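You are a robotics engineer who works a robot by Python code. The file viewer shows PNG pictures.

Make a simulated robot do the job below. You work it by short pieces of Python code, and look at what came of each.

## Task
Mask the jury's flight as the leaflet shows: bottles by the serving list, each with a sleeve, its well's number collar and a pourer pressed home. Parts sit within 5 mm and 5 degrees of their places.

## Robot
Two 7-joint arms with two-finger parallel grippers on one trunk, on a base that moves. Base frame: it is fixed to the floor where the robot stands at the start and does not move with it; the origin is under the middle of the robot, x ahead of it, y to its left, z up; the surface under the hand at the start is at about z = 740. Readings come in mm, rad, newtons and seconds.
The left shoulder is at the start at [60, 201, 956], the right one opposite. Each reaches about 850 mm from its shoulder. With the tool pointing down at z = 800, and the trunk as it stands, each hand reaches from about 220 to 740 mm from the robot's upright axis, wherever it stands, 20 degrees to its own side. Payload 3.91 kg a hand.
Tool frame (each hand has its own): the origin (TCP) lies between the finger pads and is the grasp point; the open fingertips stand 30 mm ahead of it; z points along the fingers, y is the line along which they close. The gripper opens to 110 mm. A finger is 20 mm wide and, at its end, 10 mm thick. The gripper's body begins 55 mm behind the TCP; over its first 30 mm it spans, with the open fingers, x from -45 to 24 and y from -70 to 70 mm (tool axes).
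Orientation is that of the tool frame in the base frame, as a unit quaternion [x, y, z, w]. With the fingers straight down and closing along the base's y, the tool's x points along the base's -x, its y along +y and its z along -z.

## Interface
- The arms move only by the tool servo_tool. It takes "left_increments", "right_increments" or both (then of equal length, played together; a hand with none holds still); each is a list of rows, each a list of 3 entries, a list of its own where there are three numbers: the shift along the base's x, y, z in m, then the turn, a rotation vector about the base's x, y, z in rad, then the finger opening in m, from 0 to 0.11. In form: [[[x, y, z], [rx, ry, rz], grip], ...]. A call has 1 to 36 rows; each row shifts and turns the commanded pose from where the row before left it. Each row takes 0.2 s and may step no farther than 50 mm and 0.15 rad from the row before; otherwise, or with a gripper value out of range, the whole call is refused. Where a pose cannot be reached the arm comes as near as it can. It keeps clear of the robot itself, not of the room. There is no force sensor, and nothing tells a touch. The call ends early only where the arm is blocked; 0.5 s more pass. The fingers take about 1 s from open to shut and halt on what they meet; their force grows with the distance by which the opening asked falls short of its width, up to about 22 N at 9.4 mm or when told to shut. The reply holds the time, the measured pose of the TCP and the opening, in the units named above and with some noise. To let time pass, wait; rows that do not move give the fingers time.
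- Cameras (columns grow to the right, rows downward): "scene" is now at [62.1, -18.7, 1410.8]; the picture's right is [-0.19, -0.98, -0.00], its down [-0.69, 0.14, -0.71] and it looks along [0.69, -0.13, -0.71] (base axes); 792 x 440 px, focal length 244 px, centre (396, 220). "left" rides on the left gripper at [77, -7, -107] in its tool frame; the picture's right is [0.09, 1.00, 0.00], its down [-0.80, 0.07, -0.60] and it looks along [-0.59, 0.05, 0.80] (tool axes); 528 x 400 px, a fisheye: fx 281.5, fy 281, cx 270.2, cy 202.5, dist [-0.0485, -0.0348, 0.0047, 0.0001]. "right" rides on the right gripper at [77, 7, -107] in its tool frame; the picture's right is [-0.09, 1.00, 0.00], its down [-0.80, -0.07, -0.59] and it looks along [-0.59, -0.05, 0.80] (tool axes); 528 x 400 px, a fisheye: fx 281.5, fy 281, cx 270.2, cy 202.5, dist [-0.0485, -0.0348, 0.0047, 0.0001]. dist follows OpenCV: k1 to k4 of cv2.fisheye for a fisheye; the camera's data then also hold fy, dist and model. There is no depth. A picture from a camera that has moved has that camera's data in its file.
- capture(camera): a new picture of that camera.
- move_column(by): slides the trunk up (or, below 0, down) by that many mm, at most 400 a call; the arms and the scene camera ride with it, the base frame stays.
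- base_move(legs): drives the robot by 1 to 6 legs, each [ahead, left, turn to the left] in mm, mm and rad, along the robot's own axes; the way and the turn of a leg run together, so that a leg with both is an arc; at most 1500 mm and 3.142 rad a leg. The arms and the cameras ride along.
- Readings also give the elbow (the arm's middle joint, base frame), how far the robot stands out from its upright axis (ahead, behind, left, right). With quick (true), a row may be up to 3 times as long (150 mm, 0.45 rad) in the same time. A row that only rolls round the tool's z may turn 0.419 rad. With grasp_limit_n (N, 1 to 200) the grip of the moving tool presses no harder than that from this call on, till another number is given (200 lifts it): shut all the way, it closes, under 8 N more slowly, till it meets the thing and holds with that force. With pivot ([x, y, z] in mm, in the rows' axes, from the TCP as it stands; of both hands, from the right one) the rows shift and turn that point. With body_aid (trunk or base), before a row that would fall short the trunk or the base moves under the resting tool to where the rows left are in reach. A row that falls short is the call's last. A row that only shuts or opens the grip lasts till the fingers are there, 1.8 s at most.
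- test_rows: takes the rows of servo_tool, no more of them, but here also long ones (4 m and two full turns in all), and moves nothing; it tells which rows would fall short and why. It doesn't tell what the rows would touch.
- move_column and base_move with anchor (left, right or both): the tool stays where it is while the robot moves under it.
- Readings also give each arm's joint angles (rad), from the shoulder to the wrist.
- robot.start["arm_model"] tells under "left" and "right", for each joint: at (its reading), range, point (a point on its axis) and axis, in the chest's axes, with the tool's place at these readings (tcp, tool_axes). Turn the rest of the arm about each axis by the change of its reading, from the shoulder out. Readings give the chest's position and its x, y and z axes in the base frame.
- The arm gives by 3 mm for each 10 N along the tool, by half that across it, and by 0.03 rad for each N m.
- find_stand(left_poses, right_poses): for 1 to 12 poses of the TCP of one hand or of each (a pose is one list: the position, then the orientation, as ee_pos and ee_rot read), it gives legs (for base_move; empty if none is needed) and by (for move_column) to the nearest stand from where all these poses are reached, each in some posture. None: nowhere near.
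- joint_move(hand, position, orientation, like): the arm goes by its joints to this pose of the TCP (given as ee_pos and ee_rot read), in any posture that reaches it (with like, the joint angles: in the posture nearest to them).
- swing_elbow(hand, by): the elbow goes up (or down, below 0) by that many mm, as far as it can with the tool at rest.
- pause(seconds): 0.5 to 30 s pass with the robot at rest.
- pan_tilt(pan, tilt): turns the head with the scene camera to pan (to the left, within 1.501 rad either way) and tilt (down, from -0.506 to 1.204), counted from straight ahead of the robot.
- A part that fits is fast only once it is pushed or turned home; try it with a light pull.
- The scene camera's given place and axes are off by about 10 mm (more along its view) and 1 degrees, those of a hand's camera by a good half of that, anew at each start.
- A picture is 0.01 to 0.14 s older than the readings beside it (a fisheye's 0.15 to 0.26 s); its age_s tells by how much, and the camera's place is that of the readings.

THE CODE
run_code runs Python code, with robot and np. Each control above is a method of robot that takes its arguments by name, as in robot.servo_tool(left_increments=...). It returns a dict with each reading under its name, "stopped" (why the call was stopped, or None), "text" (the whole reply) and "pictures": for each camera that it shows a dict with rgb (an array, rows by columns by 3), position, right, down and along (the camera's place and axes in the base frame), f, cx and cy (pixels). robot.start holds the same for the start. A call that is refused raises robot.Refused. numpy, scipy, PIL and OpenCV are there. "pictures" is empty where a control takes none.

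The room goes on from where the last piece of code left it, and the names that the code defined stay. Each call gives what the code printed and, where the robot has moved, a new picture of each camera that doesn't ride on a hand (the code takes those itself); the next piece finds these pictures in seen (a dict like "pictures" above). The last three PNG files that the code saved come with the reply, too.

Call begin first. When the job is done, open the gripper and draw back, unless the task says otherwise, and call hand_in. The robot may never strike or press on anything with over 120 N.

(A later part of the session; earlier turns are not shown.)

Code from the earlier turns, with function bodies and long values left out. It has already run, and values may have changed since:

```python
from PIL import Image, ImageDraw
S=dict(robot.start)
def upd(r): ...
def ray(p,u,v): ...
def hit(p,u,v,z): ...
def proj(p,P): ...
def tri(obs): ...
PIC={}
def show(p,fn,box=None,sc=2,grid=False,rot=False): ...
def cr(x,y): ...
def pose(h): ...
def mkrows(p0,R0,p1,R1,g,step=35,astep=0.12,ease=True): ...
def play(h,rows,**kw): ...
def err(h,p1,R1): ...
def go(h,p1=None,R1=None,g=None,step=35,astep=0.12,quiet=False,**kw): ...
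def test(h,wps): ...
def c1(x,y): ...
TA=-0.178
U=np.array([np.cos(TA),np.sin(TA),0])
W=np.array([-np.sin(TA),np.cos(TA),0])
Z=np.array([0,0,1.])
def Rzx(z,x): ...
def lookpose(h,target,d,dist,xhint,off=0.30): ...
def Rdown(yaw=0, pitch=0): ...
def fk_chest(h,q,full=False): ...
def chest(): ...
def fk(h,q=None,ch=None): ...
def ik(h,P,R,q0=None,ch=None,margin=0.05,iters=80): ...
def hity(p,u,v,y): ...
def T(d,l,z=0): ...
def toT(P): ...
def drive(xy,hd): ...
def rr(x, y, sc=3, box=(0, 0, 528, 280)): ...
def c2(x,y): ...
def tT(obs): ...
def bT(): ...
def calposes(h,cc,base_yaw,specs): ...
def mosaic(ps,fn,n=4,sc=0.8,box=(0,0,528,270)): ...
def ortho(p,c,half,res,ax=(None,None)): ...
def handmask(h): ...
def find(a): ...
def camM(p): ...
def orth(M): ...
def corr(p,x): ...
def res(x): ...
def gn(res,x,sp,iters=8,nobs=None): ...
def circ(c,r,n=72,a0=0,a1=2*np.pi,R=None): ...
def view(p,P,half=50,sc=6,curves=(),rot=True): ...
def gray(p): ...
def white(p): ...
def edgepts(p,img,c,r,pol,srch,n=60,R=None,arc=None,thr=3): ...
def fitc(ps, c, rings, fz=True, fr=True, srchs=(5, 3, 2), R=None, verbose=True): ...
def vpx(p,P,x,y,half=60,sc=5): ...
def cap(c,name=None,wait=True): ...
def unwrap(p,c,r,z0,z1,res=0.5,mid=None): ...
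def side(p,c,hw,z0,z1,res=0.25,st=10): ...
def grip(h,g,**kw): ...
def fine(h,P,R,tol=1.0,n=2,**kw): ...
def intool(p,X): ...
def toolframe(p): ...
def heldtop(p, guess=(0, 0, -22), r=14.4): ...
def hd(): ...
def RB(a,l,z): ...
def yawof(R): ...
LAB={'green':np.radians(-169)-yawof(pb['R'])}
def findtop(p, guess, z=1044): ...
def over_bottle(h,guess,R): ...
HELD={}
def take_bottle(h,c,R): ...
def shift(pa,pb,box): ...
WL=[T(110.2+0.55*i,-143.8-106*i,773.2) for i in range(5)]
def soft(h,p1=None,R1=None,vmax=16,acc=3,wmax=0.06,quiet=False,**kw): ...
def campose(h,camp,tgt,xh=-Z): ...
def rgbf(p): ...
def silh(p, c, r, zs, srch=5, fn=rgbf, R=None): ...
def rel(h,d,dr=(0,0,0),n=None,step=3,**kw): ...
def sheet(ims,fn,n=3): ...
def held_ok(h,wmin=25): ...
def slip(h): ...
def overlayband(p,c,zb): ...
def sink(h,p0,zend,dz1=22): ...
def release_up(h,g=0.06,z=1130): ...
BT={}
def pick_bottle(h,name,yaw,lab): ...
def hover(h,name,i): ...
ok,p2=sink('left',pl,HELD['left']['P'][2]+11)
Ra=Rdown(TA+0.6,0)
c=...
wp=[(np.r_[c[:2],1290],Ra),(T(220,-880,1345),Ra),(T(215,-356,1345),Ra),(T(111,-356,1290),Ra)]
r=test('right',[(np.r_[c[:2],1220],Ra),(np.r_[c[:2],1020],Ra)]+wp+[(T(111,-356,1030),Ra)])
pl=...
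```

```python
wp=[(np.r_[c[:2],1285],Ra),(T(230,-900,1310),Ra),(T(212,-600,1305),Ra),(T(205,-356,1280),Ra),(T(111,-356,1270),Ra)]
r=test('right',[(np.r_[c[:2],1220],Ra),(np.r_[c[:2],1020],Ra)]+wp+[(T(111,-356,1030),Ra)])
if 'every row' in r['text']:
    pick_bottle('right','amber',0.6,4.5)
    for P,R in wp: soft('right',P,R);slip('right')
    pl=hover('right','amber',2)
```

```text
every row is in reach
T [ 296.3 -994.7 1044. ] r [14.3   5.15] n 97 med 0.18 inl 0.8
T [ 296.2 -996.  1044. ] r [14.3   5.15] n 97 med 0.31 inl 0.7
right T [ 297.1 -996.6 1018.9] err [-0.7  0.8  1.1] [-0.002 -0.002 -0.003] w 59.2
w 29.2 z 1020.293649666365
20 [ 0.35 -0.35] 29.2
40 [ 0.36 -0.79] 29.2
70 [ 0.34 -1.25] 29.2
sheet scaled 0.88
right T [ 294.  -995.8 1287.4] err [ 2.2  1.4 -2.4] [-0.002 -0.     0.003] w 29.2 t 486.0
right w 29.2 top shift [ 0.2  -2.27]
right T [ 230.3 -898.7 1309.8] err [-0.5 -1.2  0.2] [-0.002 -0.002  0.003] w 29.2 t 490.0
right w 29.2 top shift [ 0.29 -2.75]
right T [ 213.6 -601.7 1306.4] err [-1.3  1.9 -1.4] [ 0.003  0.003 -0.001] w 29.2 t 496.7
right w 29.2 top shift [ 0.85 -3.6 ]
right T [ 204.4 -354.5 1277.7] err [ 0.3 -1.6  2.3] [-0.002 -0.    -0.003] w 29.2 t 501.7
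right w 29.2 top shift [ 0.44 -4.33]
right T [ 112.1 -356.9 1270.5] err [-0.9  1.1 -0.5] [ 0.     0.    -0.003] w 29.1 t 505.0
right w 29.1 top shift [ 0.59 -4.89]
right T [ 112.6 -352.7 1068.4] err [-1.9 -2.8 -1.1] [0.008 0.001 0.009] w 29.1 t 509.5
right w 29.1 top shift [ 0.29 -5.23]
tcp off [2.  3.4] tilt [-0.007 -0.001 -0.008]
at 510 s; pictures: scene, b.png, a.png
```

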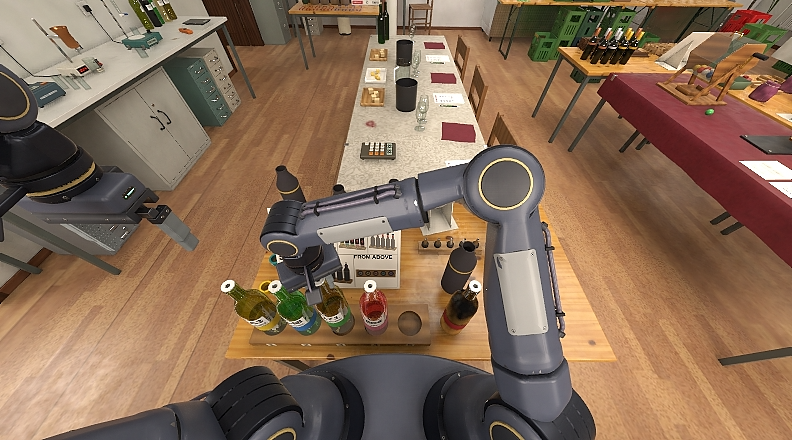

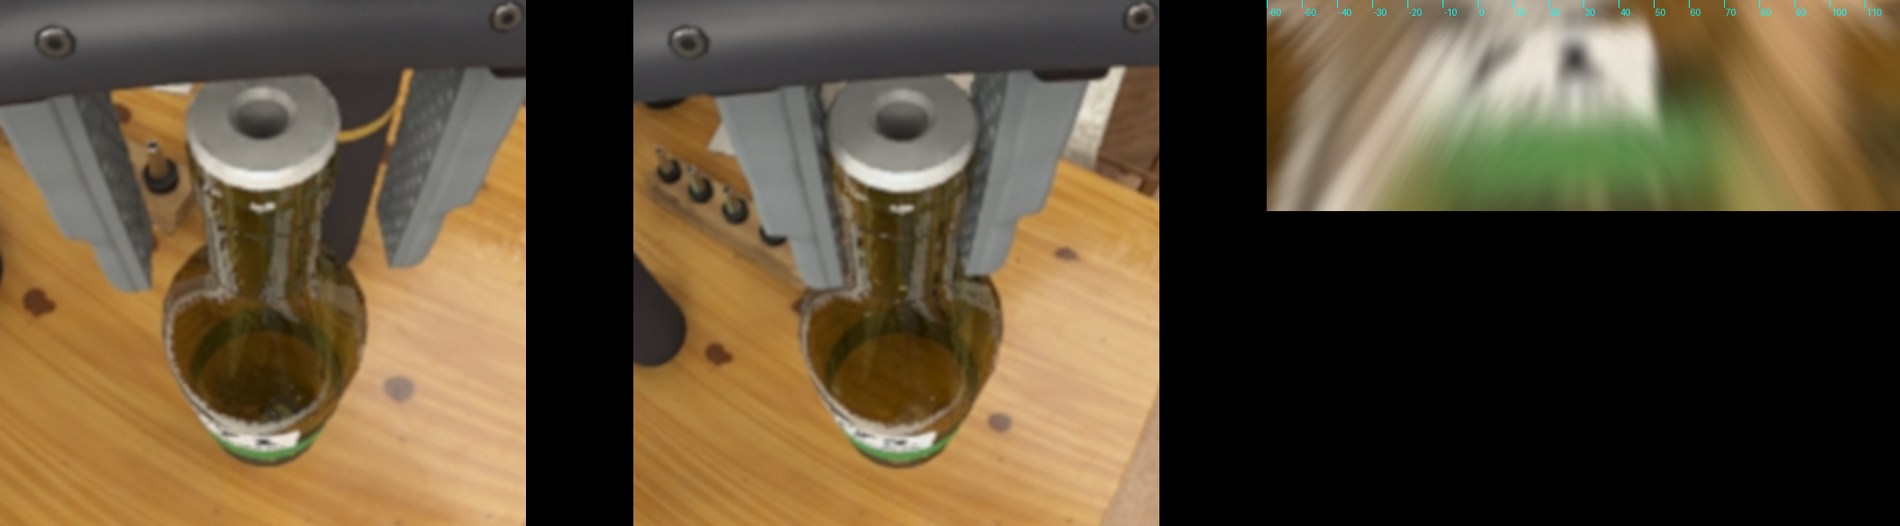

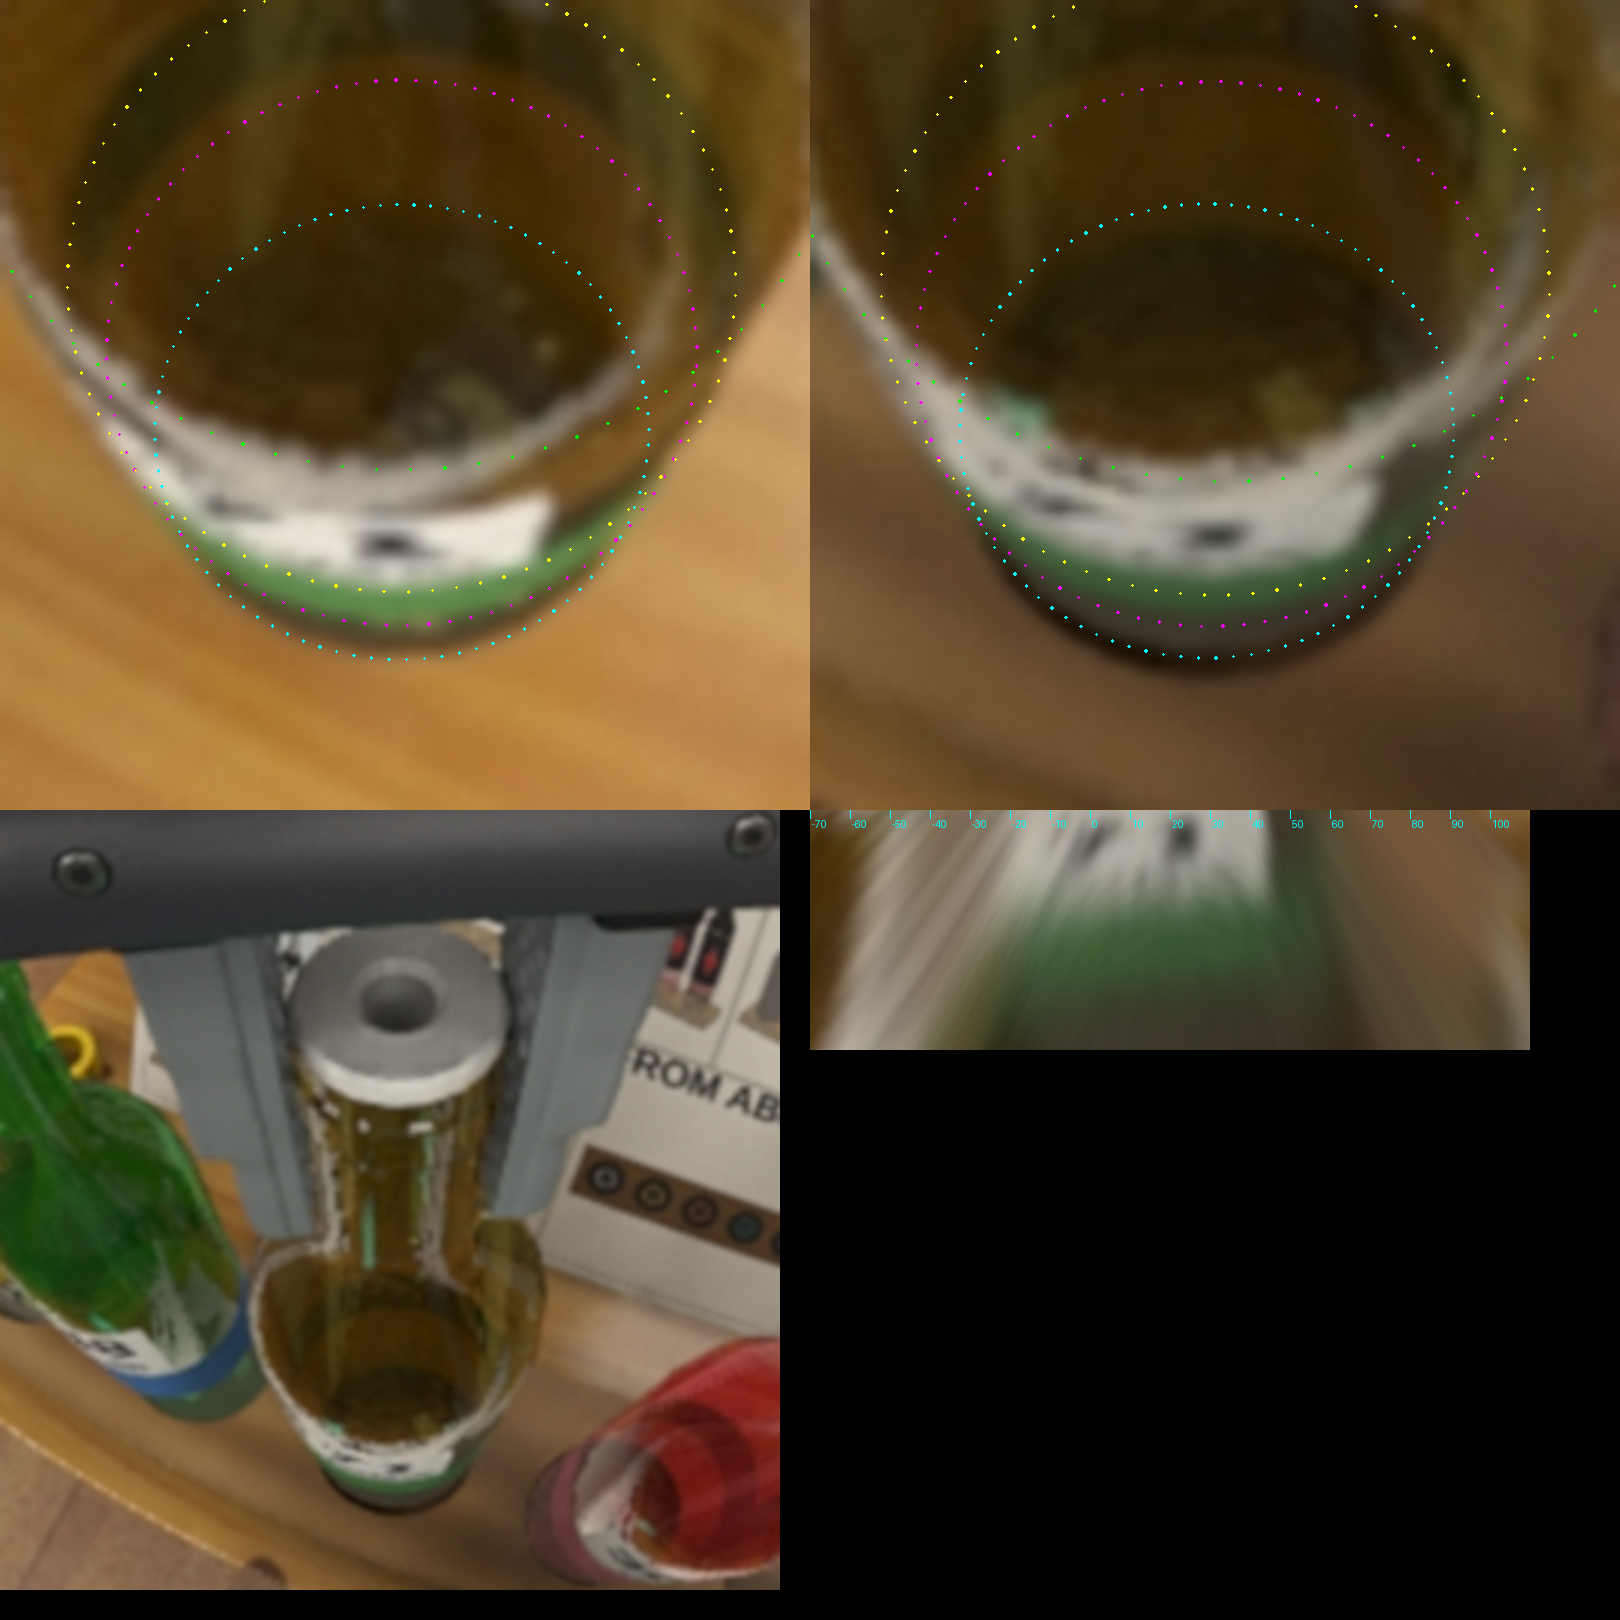

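```python
LAB['amber']-=np.radians(2.5)
pl=hover('right','amber',2)
```

```text
right T [ 110.5 -357.3 1068. ] err [ 1.   1.3 -0.7] [-0.005 -0.003 -0.002] w 29.1 t 511.5
right w 29.1 top shift [ 0.41 -5.68]
tcp off [-0.  -1.2] tilt [0.005 0.003 0.003]
at 512 s; pictures: scene, a.png
```

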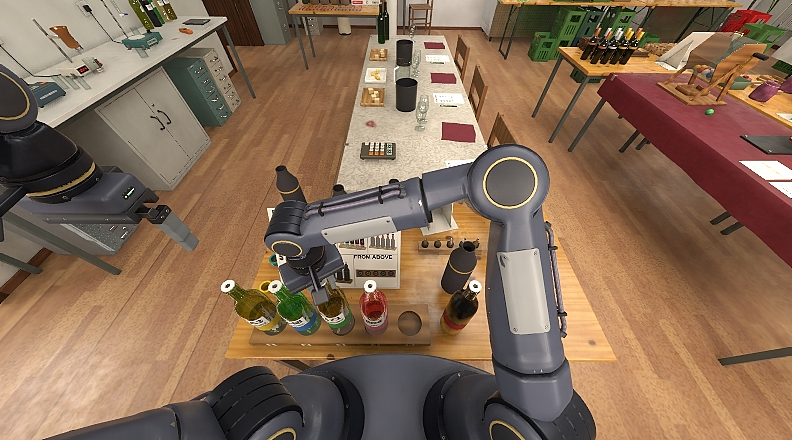

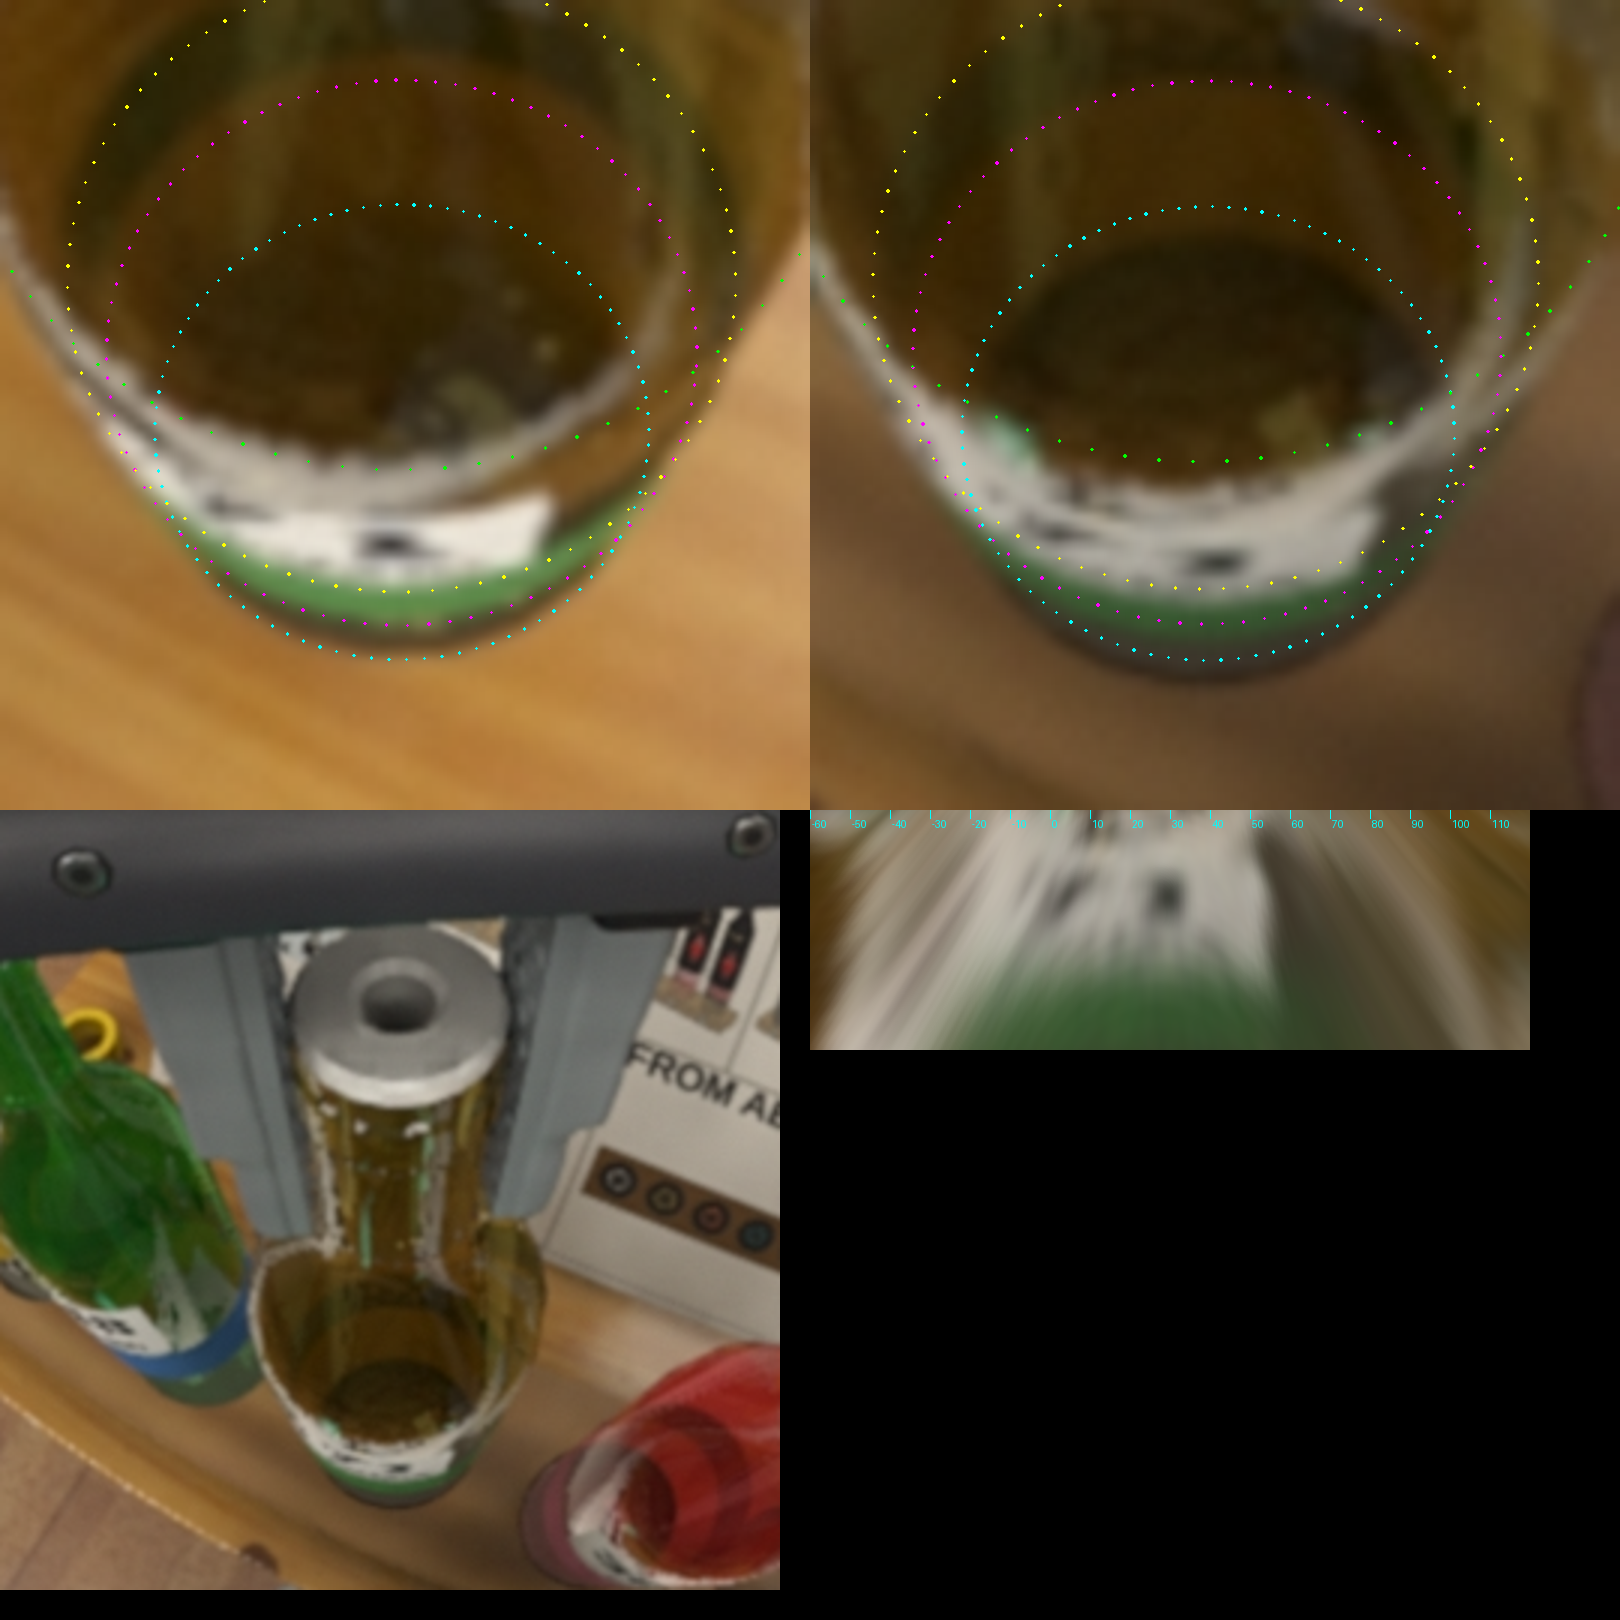

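```python
def relook(h,name,i):
    p=cap(h);zb=740+p['P'][2]-HELD[h]['P'][2]
    sheet([overlayband(PIC['pre_'+name],BT[name],740),overlayband(p,WL[i],zb)],'a.png',2);return p
rel('right',1.5*U+1.0*W-7*Z)
pl=relook('right','amber',2)
```

```text
right T [ 112.6 -356.4 1061.1] w 29.1
at 513 s; pictures: scene, a.png
```

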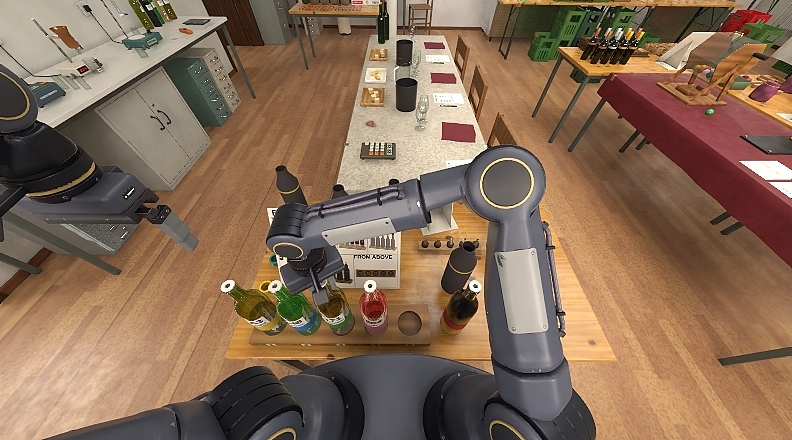

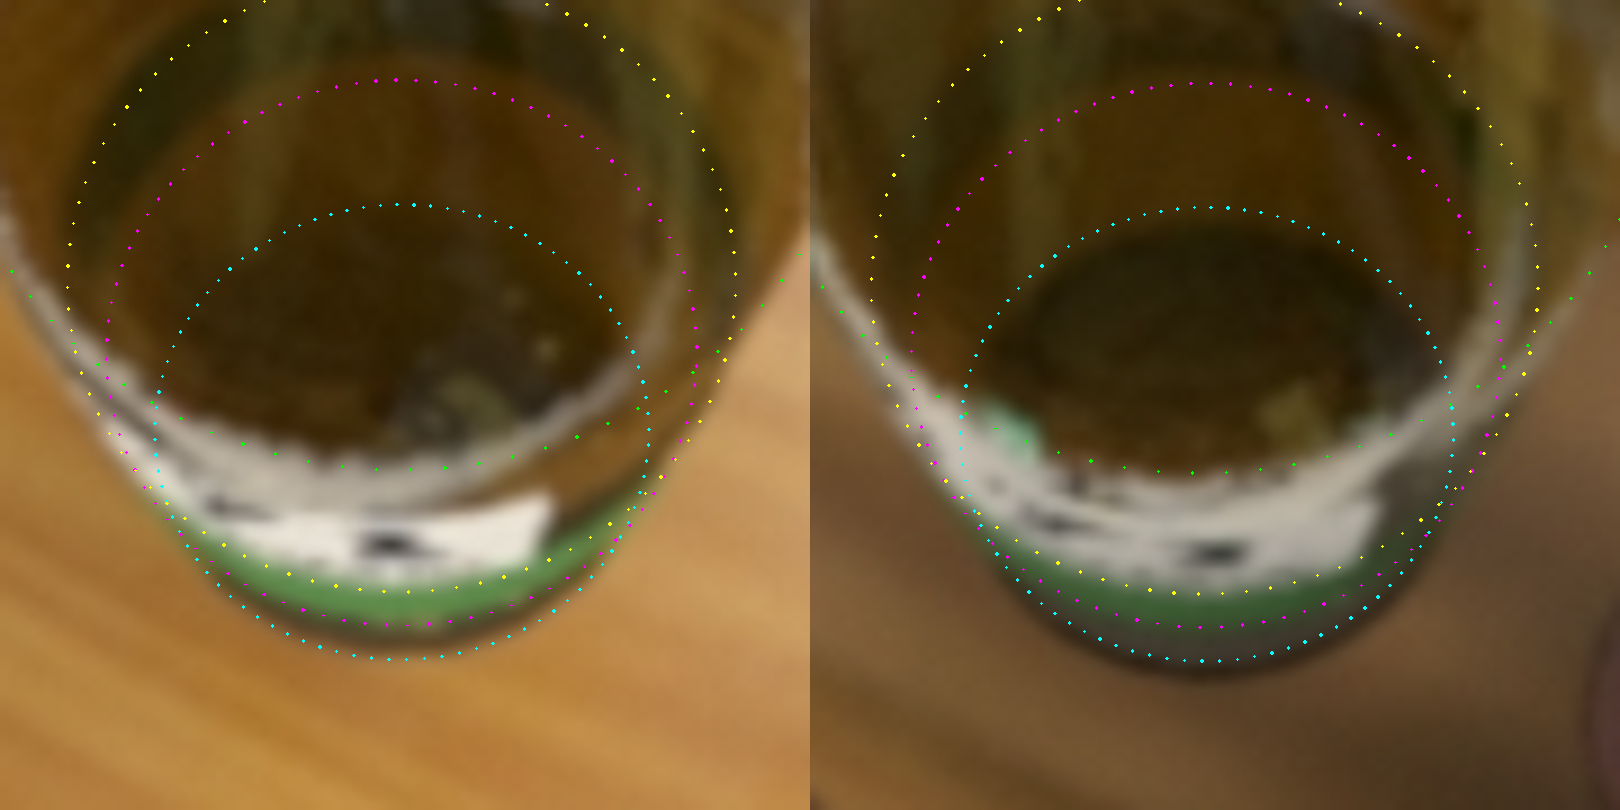

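```python
ok,p2=sink('right',pl,HELD['right']['P'][2]+13,dz1=15)
assert ok
release_up('right');p=cap('right');findtop(p,WL[2],1057.5)
go('right',T(111,-356,1220),quiet=True)
c=BT['red'];Ra=Rdown(TA+1.7,0);Rb=Rdown(TA+1.7-np.radians(156),0)
r=test('right',[(np.r_[c[:2],1220],Ra),(np.r_[c[:2],1020],Ra),(np.r_[c[:2],1150],Ra),(T(112,-568,1110),Rdown(TA+0.3,0)),(T(112,-568,1030),Rb)])
```

```text
right T [ 113.8 -356.1 1045.1] w 29.1
shift [-0.33 -0.3 ] z 1045.0946374635146
right T [ 112.  -356.2 1038.8] w 29.1
shift [ 0.08 -0.15] z 1038.885290276344
T [ 111.5 -354.  1057.5] r [14.3   5.15] n 94 med 0.35 inl 0.89
every row is in reach
at 521 s; pictures: scene
```

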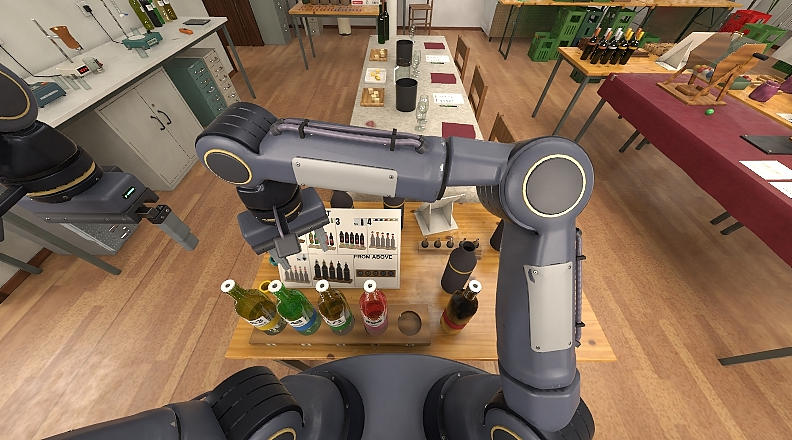

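```python
pick_bottle('right','red',1.75,156)
```

```text
T [ 120.1 -708.4 1044. ] r [14.3   5.15] n 97 med 0.29 inl 0.77
T [ 120.4 -707.8 1044. ] r [14.3   5.15] n 97 med 0.37 inl 0.65
right T [ 122.1 -709.  1020. ] err [-1.4  1.5 -0. ] [ 0.003  0.    -0.003] w 59.9
w 28.9 z 1020.8734156088908
20 [ 0.11 -0.09] 28.9
40 [-0.08 -0.16] 28.9
70 [ 0.18 -0.03] 28.9
sheet scaled 0.88
at 539 s; pictures: scene, a.png, b.png
```

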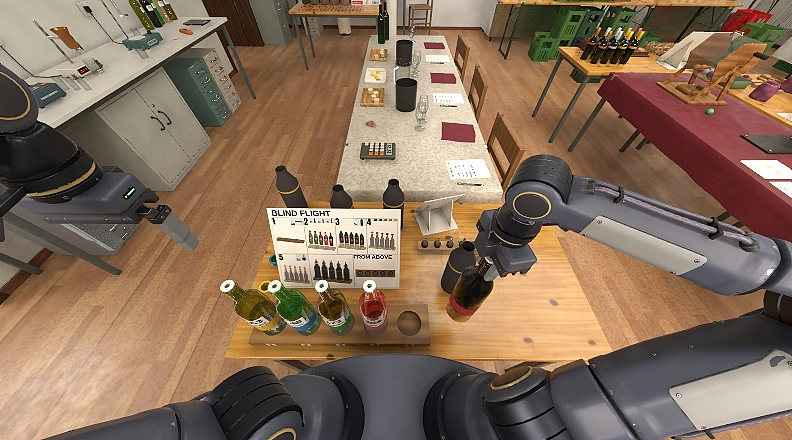

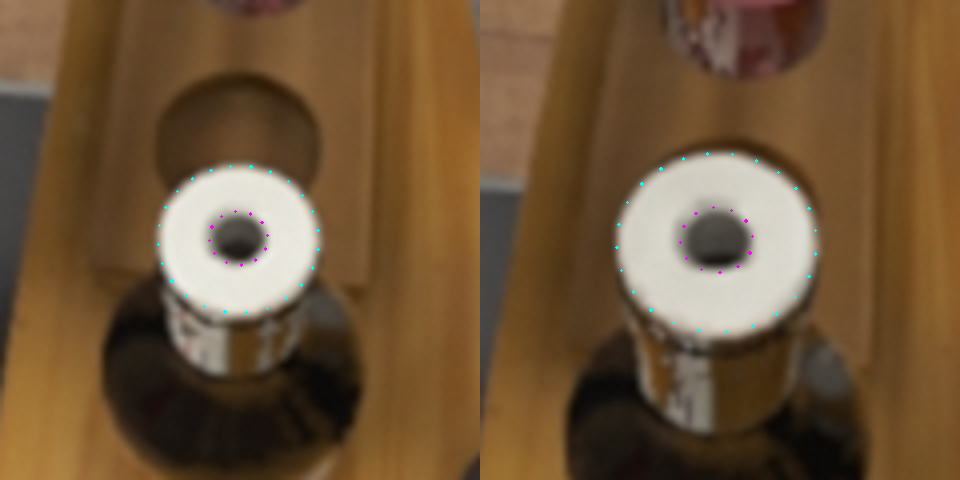

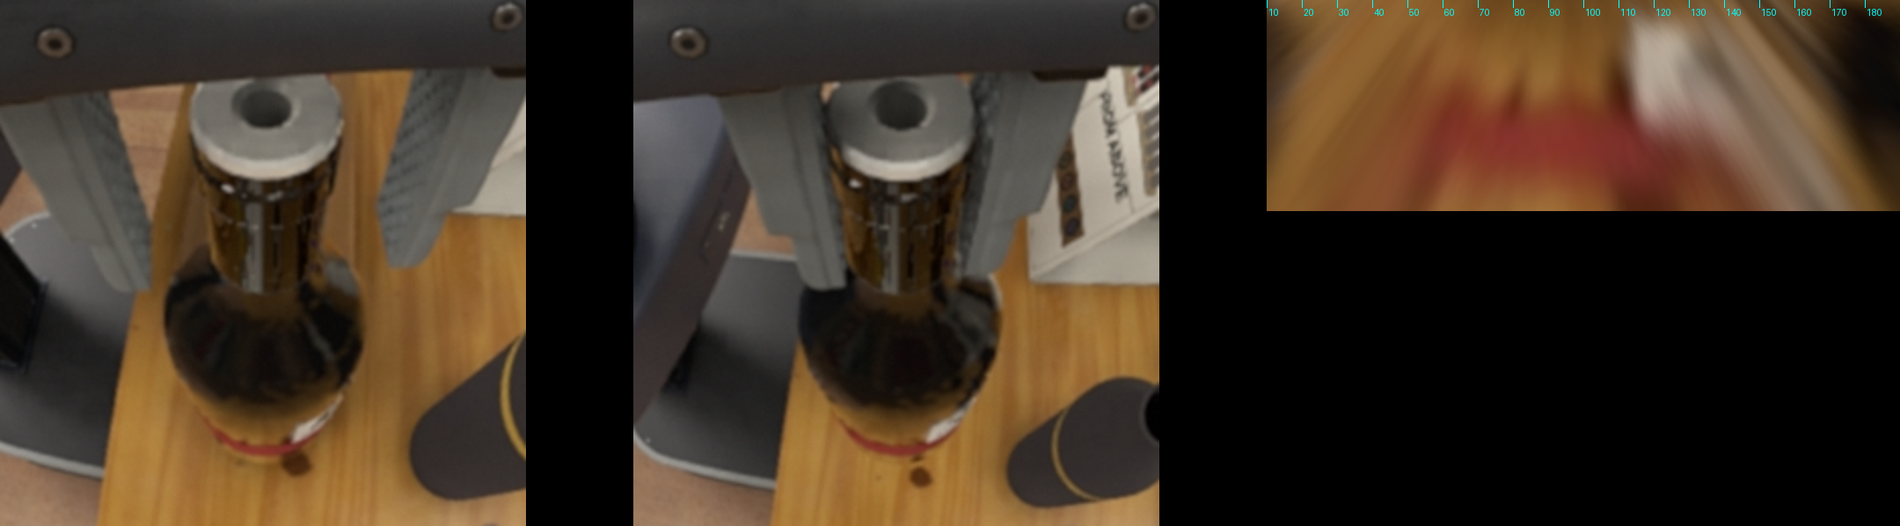

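```python
LAB['red']+=np.radians(5)
soft('right',T(115,-640,1120),Rdown(TA+0.4,0),wmax=0.09);slip('right')
soft('right',T(112.4,-568,1090),Rdown(-LAB['red'],0),wmax=0.09);slip('right')
print(toT(S['right_elbow']))
pl=hover('right','red',4)
```

```text
right T [ 114.3 -640.  1120.6] err [ 0.7 -0.1 -0.6] [ 0.001 -0.008  0.006] w 28.9 t 543.9
right w 28.9 top shift [ 0.64 -0.22]
right T [ 112.3 -566.7 1091. ] err [-0.1 -1.3 -1. ] [ 0.008  0.001 -0.007] w 28.9 t 549.1
right w 28.9 top shift [-1.67 -0.22]
[   7.227 -829.73  1423.8  ]
right T [ 112.2 -570.1 1065.4] err [0.6 2.3 2.5] [0.    0.    0.001] w 28.9 t 551.3
right w 28.9 top shift [-1.37 -0.38]
tcp off [-0.4  0.1] tilt [ 0.001 -0.     0.002]
at 552 s; pictures: scene, a.png
```

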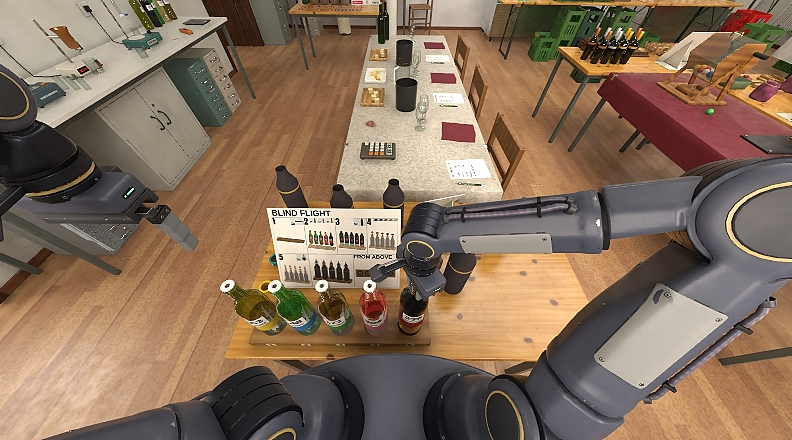

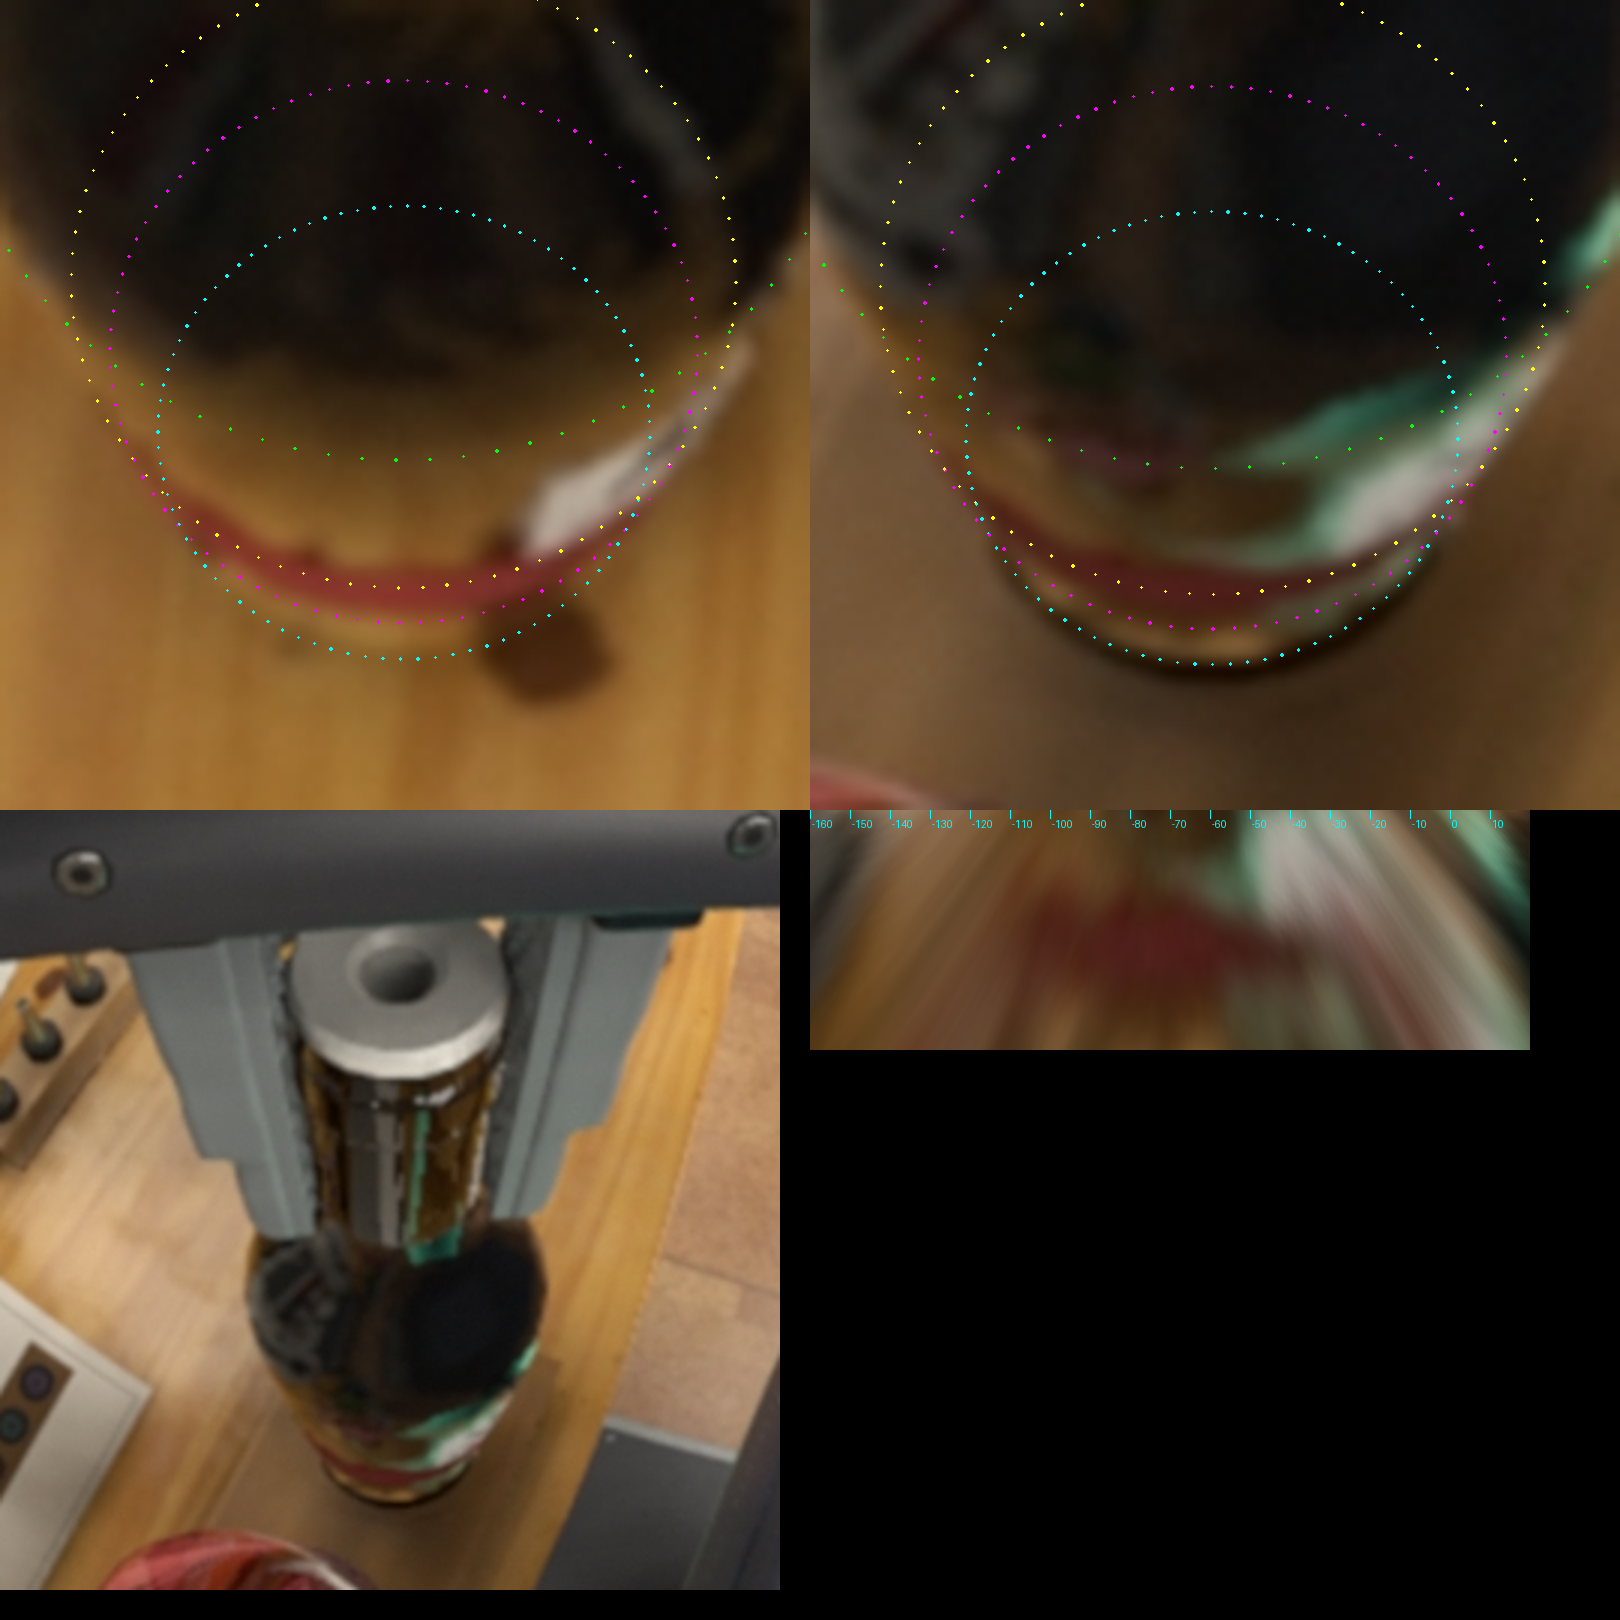

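```python
rel('right',-0.5*U+0.9*W-5*Z);pl=cap('right')
ok,p2=sink('right',pl,HELD['right']['P'][2]+11.5,dz1=15)
assert ok
release_up('right');p=cap('right');findtop(p,WL[4],1057.5)
go('right',T(112,-600,1250),Rdown(TA,0),g=0.11,quiet=True)
go('right',RB(300,-380,1280),Rdown(hd(),0),quiet=True)
drive(T(-620,-450),TA)
p1,R1=campose('left',T(-230,-356,980),T(111,-356,900));print(toT(p1))
r=test('left',[(p1+[0,0,150],R1),(p1,R1)])
```

```text
right T [ 112.3 -567.3 1060.6] w 28.9
right T [ 111.6 -567.7 1046.2] w 28.9
shift [0.19 0.01] z 1046.436593994394
right T [ 111.5 -567.6 1033.9] w 28.9
shift [-0.03 -0.02] z 1034.152897857892
T [ 112.7 -566.7 1057.5] r [14.3   5.15] n 97 med 0.19 inl 0.84
base [-227.2, -15.0, -0.194] T [-612.283 -449.514] t 567.9
[ -98.748 -349.     992.287]
every row is in reach
at 568 s; pictures: scene
```

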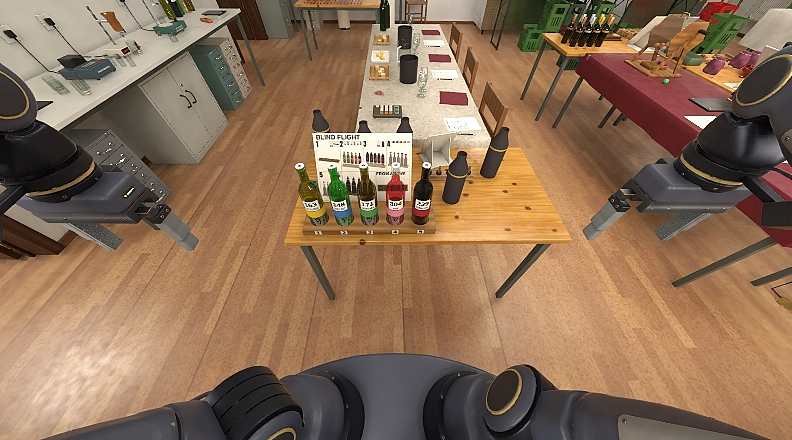

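```python
fv=[]
go('left',p1+[0,0,150],R1,quiet=True)
for l in (-250,-460):
    p1,R1=campose('left',T(-200,l,1000),T(111,l,905));go('left',p1,R1,quiet=True);fv.append(cap('left'))
sheet([Image.fromarray(p['rgb']).crop((50,0,478,270)).rotate(180).resize((949,598),Image.BICUBIC) for p in fv],'a.png',2)
sheet([unwrap(fv[0 if i<3 else 1],WL[i],37.2,840,920,mid=0) for i in range(5)],'b.png',2)
sheet([side(fv[0 if i<3 else 1],WL[i],48,745,1070,res=0.3) for i in range(5)],'c.png',5)
```

```text
at 576 s; pictures: scene, a.png, b.png, c.png
```

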